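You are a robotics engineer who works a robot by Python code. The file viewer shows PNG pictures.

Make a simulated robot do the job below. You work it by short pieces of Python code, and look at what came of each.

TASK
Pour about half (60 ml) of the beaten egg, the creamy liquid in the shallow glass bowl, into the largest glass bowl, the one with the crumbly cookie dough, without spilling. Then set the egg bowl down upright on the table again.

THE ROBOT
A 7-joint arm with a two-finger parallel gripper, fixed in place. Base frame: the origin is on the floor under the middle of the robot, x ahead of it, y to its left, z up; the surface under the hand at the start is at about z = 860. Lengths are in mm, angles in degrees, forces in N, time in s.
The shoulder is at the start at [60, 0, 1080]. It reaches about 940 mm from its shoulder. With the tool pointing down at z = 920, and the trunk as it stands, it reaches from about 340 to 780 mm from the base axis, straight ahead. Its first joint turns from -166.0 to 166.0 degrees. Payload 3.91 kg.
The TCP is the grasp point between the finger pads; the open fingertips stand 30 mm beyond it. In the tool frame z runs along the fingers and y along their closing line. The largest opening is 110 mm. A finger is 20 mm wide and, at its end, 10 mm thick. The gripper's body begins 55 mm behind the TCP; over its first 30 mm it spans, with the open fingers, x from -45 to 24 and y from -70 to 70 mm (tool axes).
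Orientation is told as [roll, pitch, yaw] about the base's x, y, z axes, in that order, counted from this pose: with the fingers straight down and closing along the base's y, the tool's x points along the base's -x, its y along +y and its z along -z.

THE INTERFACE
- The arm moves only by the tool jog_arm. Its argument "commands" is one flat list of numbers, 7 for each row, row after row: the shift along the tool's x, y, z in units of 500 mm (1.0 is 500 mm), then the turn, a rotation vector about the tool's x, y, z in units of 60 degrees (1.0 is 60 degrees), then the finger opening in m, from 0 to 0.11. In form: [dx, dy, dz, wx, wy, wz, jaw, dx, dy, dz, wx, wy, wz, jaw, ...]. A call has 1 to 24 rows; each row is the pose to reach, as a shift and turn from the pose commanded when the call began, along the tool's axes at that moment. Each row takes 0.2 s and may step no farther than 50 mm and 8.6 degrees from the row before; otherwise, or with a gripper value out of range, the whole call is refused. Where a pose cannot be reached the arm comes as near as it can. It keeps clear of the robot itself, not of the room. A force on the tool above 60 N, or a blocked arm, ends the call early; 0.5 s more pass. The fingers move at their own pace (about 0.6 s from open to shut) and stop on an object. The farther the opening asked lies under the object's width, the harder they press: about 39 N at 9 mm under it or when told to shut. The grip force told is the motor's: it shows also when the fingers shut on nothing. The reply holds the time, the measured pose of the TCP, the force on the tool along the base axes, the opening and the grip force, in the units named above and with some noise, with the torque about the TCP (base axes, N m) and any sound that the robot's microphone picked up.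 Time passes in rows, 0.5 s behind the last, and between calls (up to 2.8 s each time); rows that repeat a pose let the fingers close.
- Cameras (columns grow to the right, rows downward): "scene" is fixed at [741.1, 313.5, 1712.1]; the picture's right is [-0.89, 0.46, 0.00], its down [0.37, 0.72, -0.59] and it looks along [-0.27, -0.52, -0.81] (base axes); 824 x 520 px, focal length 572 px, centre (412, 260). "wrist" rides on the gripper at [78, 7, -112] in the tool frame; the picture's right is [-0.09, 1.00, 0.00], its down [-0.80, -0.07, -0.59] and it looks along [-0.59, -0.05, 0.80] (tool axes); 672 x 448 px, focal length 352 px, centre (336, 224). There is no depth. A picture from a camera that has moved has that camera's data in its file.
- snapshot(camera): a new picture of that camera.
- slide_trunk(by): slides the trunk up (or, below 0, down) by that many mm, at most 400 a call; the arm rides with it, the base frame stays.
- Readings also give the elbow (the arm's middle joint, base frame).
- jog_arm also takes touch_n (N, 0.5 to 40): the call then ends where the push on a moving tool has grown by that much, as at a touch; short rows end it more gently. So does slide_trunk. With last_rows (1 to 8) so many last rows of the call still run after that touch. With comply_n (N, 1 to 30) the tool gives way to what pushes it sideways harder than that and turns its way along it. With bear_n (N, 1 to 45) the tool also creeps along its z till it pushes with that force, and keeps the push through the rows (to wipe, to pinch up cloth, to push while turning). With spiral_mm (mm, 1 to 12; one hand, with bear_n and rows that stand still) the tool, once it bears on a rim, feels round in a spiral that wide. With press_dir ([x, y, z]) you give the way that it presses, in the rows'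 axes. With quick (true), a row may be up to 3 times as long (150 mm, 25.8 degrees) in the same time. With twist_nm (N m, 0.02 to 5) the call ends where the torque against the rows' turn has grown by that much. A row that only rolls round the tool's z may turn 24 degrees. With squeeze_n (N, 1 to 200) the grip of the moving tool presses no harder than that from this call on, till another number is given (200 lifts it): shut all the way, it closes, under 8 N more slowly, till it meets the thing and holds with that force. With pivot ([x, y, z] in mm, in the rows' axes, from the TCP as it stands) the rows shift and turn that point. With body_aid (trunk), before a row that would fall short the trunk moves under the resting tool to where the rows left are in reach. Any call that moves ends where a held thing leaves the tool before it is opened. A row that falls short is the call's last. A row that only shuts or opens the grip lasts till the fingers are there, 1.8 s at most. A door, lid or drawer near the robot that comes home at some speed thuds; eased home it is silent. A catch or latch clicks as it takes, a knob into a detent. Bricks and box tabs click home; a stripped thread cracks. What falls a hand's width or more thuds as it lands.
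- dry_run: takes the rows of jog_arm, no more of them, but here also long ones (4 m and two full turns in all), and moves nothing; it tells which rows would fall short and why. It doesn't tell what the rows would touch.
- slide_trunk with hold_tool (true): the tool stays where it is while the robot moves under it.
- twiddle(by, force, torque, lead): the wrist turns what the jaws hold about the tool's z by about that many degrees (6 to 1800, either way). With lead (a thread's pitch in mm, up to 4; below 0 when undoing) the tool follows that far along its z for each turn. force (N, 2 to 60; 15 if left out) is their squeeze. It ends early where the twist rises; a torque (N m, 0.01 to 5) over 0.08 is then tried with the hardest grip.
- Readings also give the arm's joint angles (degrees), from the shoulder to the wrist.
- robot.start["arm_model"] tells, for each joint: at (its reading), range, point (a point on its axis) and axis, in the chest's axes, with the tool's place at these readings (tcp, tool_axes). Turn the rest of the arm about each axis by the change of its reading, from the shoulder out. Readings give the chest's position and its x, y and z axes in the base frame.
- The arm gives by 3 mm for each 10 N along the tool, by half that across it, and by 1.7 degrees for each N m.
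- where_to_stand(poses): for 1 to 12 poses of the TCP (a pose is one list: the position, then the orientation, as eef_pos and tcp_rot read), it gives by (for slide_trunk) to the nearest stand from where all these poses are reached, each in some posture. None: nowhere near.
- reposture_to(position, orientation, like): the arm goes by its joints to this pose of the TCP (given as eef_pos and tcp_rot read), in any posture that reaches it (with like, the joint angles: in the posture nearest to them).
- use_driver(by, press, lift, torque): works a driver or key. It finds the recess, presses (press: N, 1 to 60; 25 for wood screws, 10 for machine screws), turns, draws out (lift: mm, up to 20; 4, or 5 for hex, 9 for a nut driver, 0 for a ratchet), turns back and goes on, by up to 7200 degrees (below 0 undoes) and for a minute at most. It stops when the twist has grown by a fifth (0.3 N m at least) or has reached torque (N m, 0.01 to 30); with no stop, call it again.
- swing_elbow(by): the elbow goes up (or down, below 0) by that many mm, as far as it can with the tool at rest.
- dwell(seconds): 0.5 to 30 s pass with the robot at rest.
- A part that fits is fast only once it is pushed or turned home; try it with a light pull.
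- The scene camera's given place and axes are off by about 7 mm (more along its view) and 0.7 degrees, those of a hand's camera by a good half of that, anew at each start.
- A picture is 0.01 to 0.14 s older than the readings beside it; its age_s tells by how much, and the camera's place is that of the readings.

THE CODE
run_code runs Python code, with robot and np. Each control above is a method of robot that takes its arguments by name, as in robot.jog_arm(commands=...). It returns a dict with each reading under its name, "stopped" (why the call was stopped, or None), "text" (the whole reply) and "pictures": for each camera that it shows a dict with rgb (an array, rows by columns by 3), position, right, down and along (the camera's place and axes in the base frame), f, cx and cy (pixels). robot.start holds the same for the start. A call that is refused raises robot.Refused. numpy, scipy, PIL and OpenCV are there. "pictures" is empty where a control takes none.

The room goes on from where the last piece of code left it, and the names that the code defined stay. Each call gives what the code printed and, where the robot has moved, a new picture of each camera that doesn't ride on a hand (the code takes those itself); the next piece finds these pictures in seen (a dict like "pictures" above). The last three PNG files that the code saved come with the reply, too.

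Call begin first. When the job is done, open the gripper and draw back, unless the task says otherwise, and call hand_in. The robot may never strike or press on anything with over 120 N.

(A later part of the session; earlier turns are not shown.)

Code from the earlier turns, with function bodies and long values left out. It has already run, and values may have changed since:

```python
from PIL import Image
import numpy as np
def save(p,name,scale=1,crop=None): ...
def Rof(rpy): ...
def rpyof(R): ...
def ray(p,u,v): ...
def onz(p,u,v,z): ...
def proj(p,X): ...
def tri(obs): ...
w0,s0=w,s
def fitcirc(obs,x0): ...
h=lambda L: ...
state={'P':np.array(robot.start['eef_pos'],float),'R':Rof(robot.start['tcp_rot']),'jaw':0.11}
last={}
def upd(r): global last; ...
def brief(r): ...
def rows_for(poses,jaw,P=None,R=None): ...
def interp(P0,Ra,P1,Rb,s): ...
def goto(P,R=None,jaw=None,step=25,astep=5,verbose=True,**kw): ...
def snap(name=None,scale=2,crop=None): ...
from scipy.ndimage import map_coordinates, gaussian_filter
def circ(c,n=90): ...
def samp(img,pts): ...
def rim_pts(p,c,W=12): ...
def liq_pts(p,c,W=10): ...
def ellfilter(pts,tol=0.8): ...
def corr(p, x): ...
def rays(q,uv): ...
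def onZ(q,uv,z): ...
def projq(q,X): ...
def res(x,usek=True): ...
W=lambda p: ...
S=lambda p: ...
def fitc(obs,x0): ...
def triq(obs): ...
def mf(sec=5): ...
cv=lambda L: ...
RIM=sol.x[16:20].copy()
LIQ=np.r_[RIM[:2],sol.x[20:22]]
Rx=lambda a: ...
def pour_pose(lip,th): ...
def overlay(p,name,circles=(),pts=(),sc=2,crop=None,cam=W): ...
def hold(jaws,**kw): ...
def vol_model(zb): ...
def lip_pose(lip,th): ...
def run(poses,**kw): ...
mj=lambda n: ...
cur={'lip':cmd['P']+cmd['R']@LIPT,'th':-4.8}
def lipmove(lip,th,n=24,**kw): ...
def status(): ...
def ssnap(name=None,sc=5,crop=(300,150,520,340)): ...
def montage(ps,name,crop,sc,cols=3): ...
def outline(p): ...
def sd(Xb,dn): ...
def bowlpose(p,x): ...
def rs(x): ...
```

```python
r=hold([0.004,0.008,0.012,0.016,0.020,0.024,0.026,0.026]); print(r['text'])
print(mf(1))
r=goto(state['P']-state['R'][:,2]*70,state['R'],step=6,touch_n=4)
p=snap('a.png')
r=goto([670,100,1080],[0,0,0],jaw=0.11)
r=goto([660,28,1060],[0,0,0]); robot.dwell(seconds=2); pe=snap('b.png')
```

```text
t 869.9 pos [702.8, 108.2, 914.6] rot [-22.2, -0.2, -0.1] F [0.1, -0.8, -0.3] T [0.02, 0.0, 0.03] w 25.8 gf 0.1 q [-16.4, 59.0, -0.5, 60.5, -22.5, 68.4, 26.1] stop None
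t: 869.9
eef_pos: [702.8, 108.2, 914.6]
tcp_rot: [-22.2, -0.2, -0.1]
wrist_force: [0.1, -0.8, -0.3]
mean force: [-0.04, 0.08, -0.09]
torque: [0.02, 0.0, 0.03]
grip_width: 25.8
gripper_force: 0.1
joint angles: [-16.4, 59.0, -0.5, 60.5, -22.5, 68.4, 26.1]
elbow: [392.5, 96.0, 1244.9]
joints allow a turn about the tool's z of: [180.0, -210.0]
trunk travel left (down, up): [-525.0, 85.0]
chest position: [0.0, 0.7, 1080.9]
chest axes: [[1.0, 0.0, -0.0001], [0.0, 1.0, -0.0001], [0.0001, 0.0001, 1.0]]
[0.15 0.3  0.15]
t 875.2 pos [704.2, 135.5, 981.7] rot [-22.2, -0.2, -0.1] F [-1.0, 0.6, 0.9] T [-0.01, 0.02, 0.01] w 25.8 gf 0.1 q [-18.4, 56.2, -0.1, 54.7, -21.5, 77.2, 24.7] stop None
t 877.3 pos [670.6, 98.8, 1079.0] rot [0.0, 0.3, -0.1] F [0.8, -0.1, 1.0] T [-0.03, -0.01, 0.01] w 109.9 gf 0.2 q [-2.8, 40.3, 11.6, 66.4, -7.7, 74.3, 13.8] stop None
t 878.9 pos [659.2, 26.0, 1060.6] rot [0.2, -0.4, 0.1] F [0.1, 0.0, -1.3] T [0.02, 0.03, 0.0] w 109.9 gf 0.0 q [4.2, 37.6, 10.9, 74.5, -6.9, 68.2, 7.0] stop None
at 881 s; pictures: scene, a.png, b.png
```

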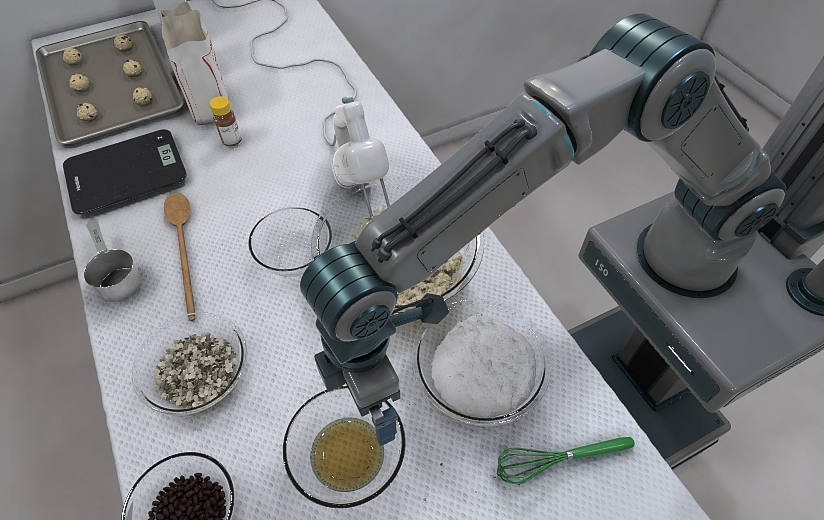

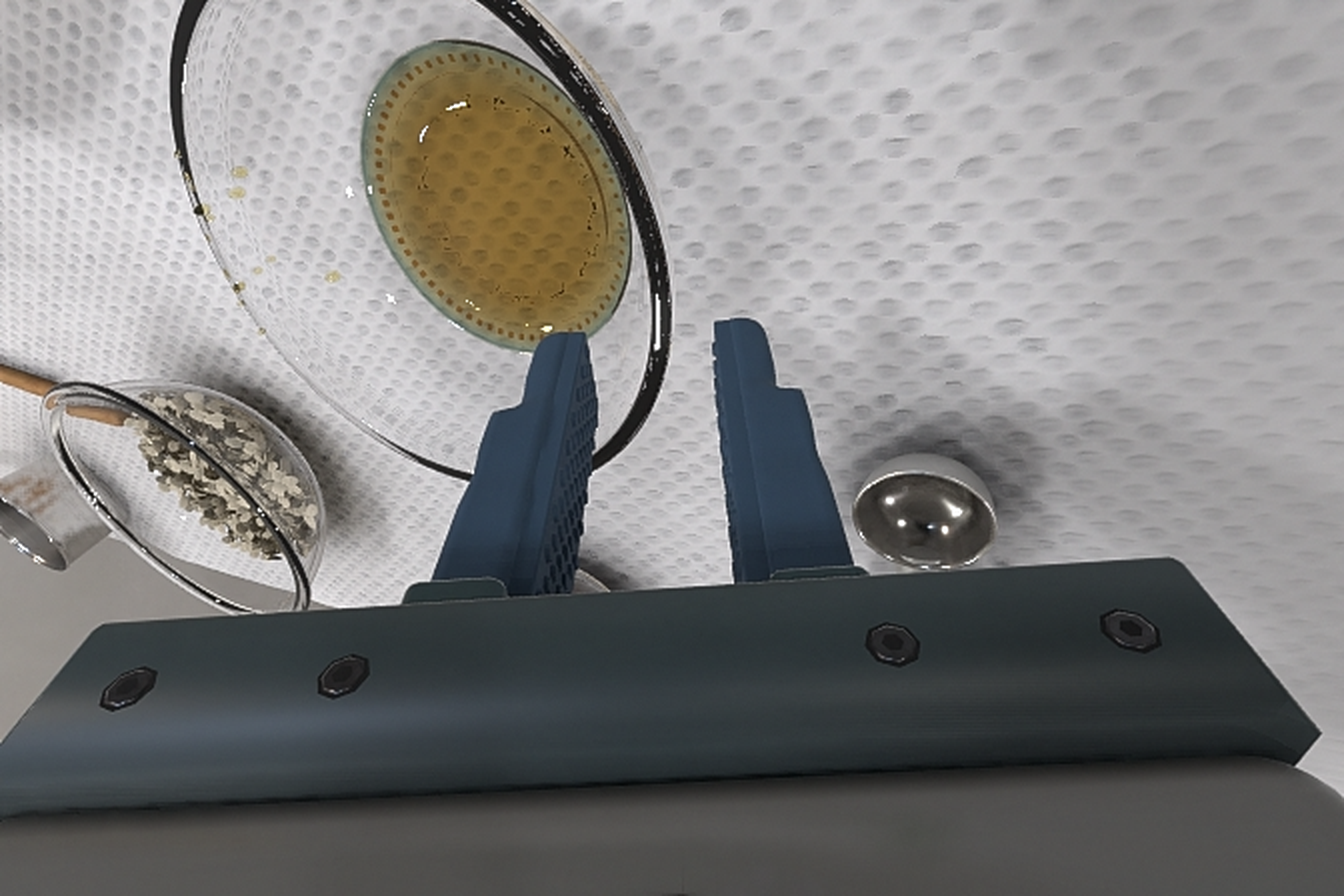

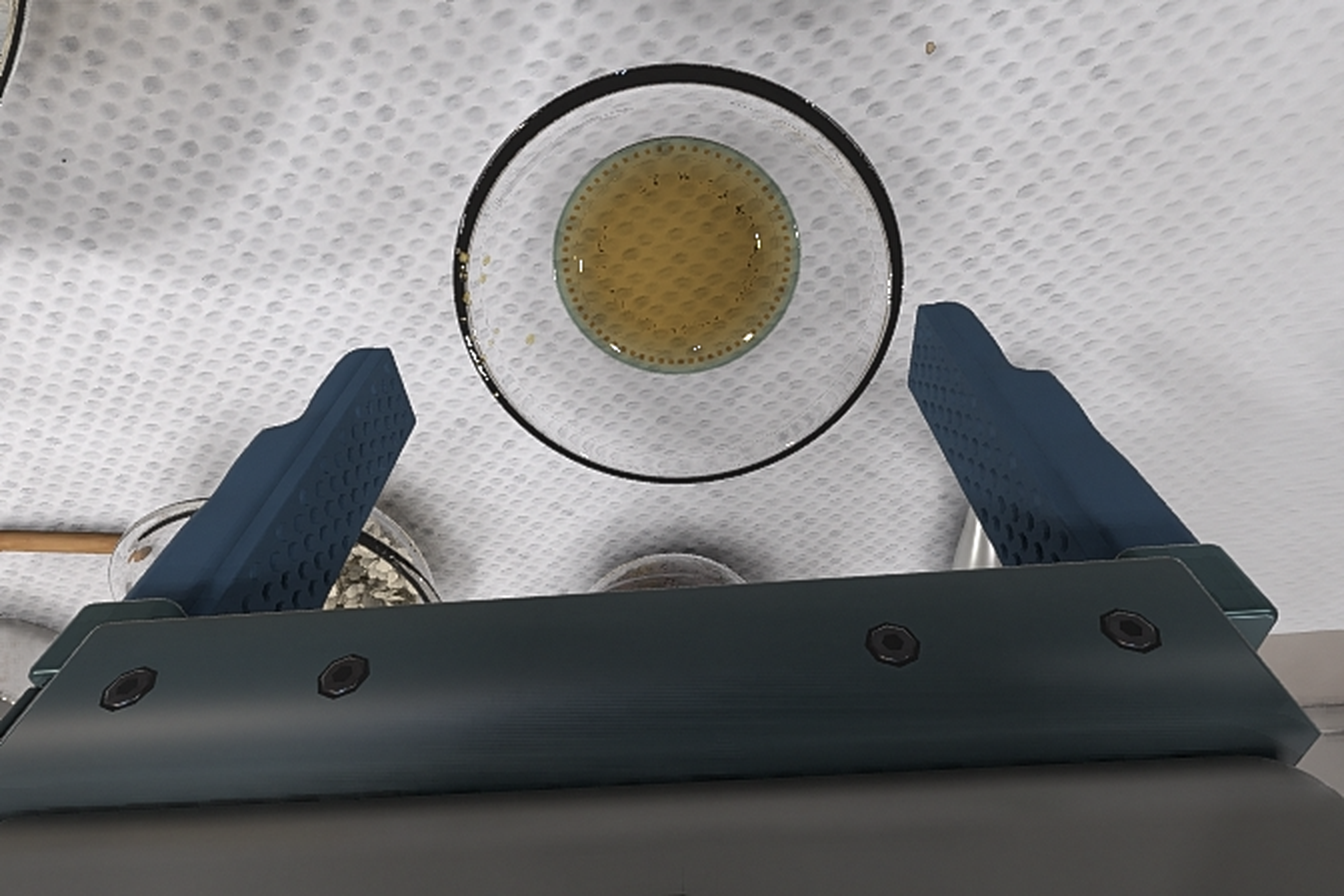

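```python
r=goto([560,-60,1200],[0,0,0])
r=goto([450,-200,1240],[0,0,0]); pf=snap('a.png')
r=goto([487,-3,1294],[0,0,0]); robot.dwell(seconds=1)
se=ssnap('b.png',2,None)
a=ellfilter(rim_pts(pe,RIM,W=10)); b=ellfilter(liq_pts(pe,[RIM[0],RIM[1],875,53],W=10))
a2=ellfilter(rim_pts(se,RIM,W=14)); b2=ellfilter(liq_pts(se,[RIM[0]+3,RIM[1],875,53],W=12))
print('rim',fitc([(W(pe),a*2),(S(se),a2*2)],RIM)[0],'liq',fitc([(W(pe),b*2),(S(se),b2*2)],LIQ)[0],'before',RIM.round(1),LIQ.round(1))
A=np.asarray(s0['rgb']).astype(float); B=np.asarray(se['rgb']).astype(float); B*=A.mean((0,1))/B.mean((0,1))
d=gaussian_filter(np.abs(A-B).max(2),1); Image.fromarray(np.clip(d*5,0,255).astype(np.uint8)).resize((1648,1040)).save('c.png')
```

```text
t 884.0 pos [558.4, -57.1, 1199.0] rot [0.0, 0.1, 0.0] F [-0.4, 0.1, 0.0] T [0.04, 0.02, 0.01] w 109.9 gf 0.1 q [14.0, 17.9, 9.8, 82.6, -3.1, 79.9, -4.1] stop None
t 887.1 pos [452.6, -199.3, 1241.1] rot [-0.1, 0.1, 0.0] F [0.3, 0.3, -0.4] T [-0.02, 0.02, -0.02] w 109.9 gf 0.1 q [28.6, 7.6, 2.0, 89.2, -0.4, 83.3, -26.7] stop None
t 890.1 pos [485.4, -3.7, 1293.7] rot [-0.1, 0.1, 0.0] F [-0.1, 0.6, 0.6] T [0.06, 0.02, 0.02] w 109.9 gf 0.0 q [12.0, 6.1, 12.8, 82.9, -1.5, 91.4, 0.7] stop None
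rim [701.4  30.  917.7  84.1] liq [701.4  30.  873.3  53.3] before [702.1  29.7 919.1  83.8] [702.1  29.7 880.7  59.2]
at 891 s; pictures: scene, a.png, b.png, c.png
```

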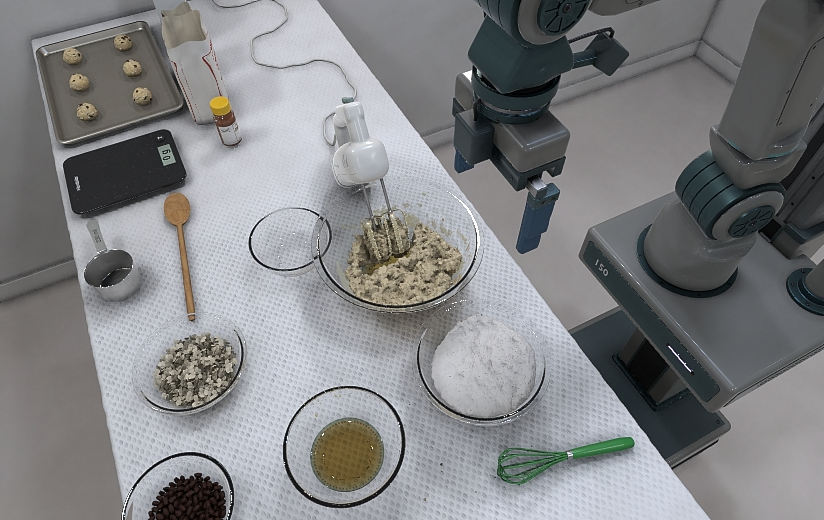

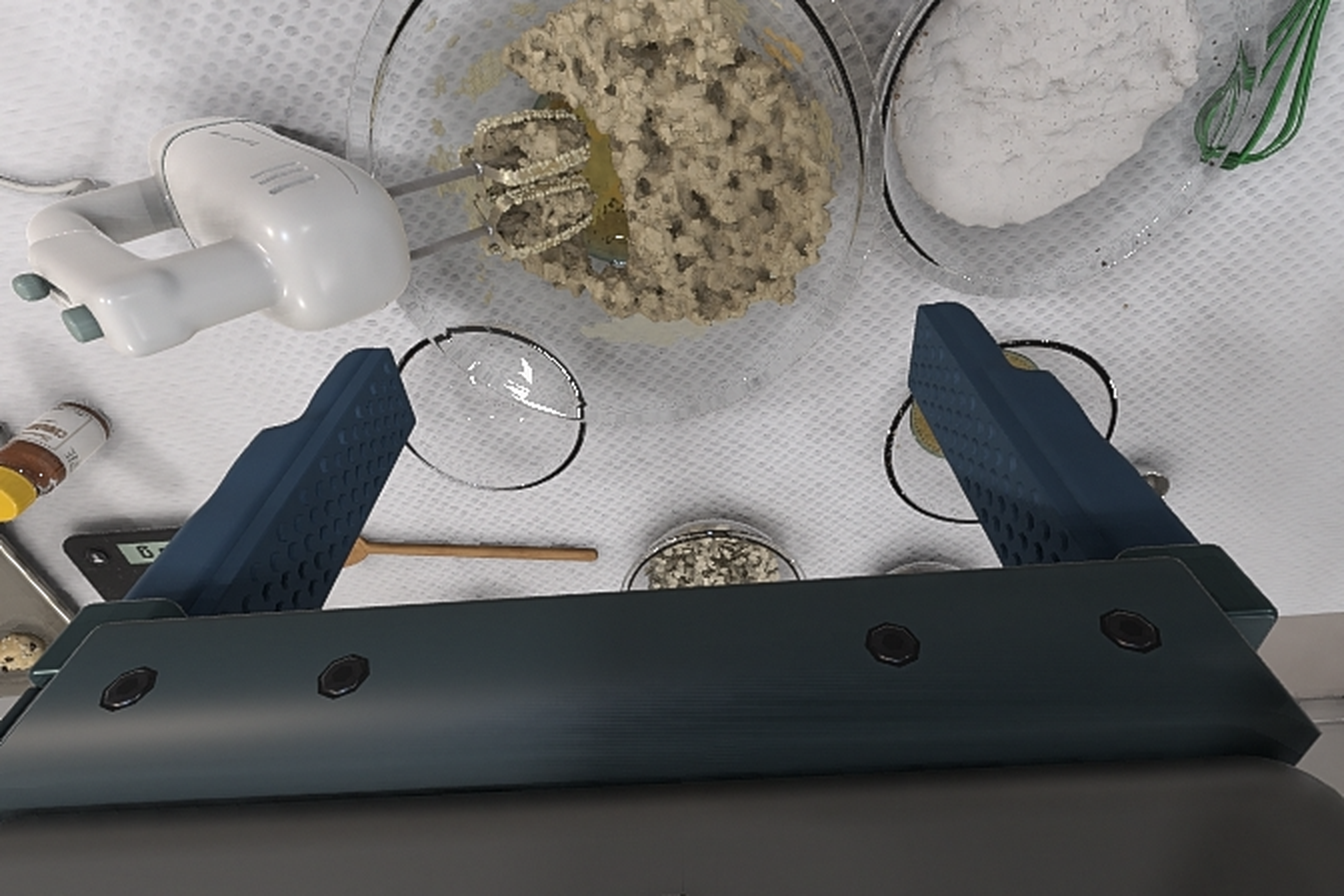

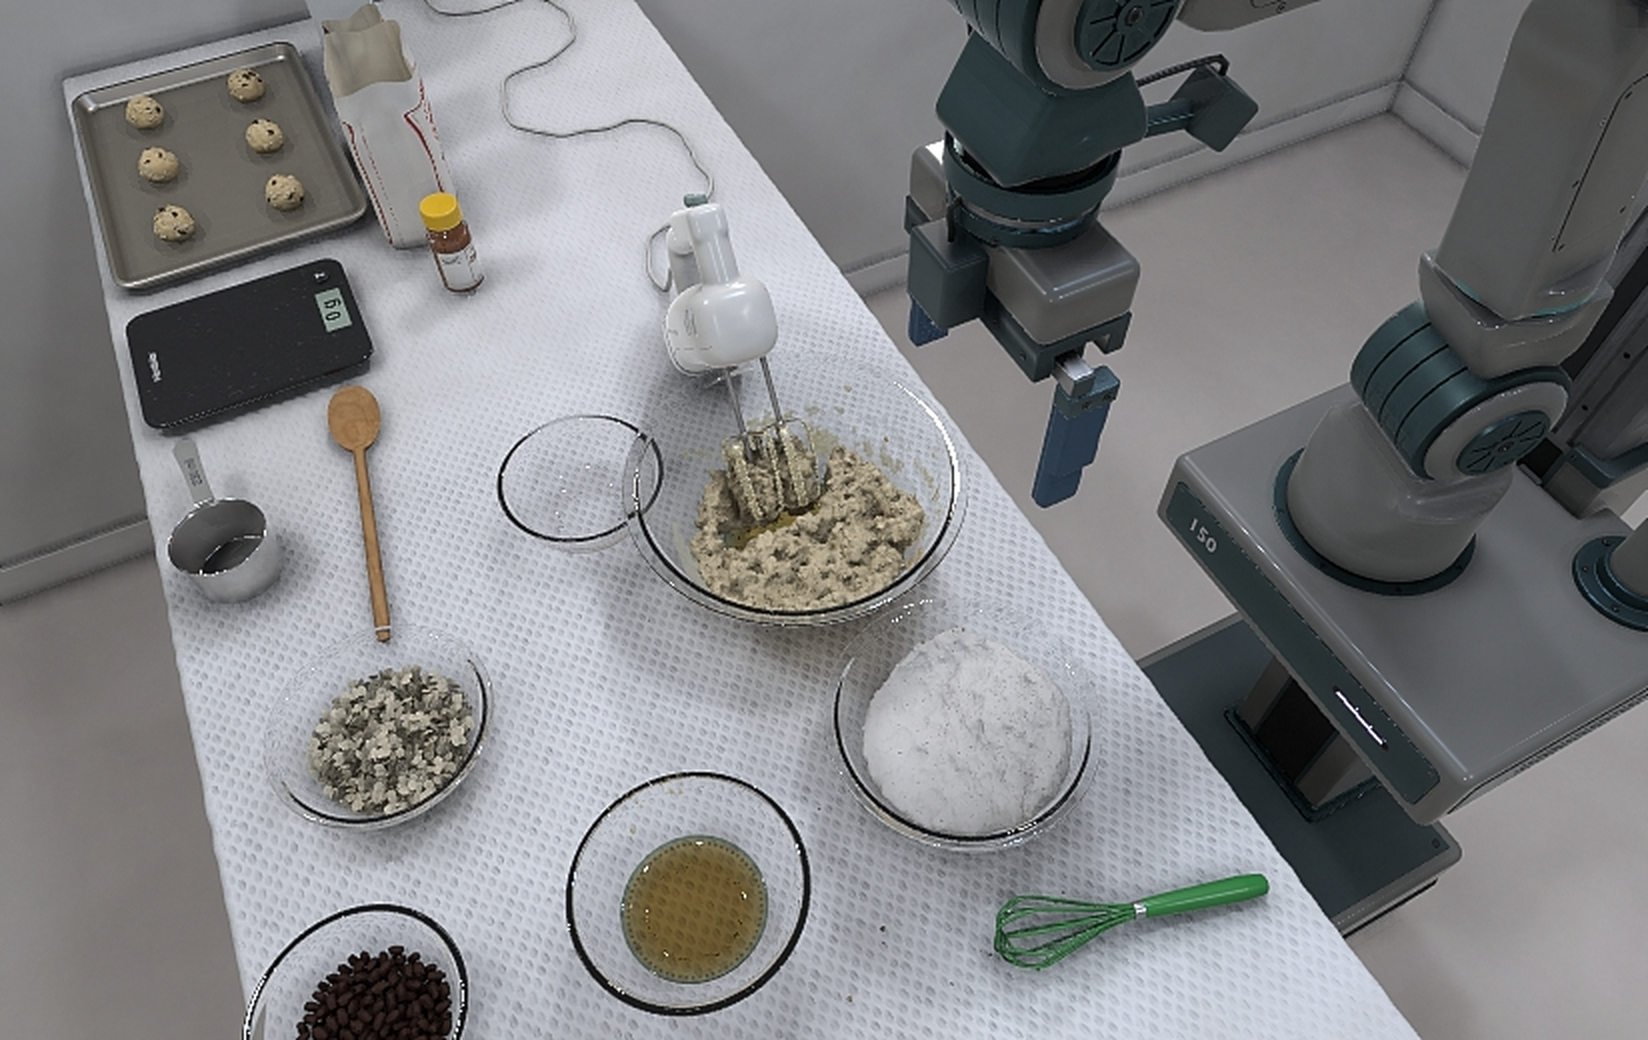

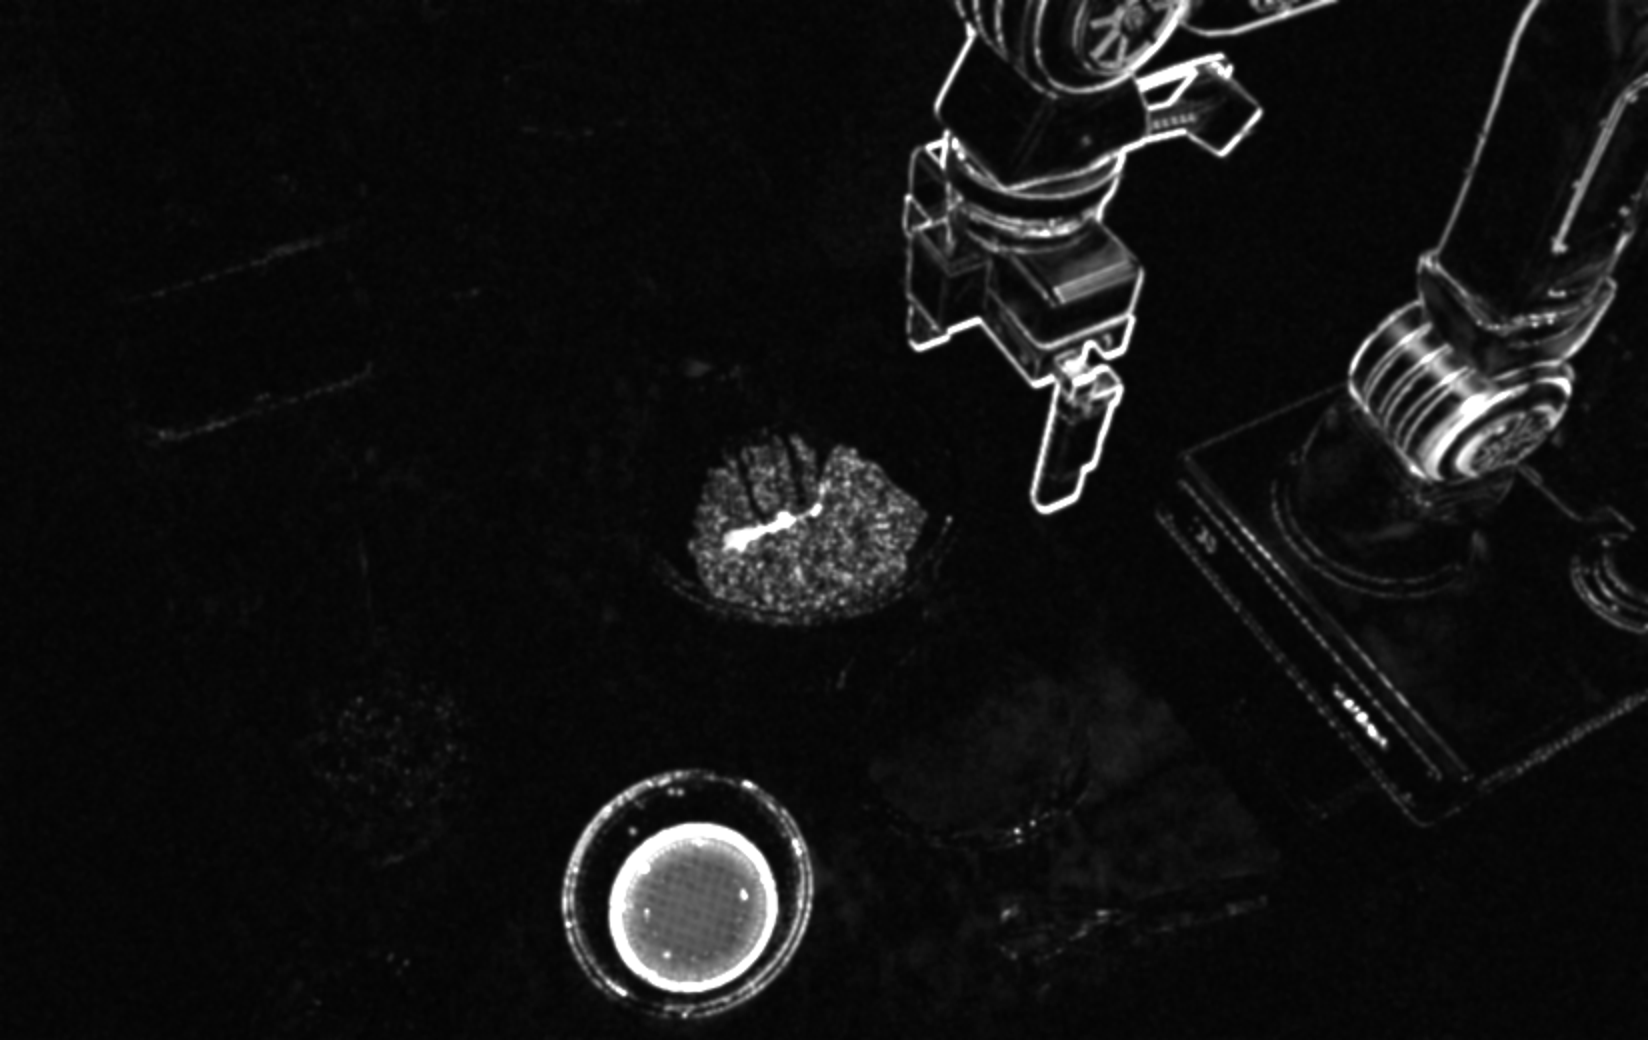

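Request:
hand_in()

```text
Handed in.
```

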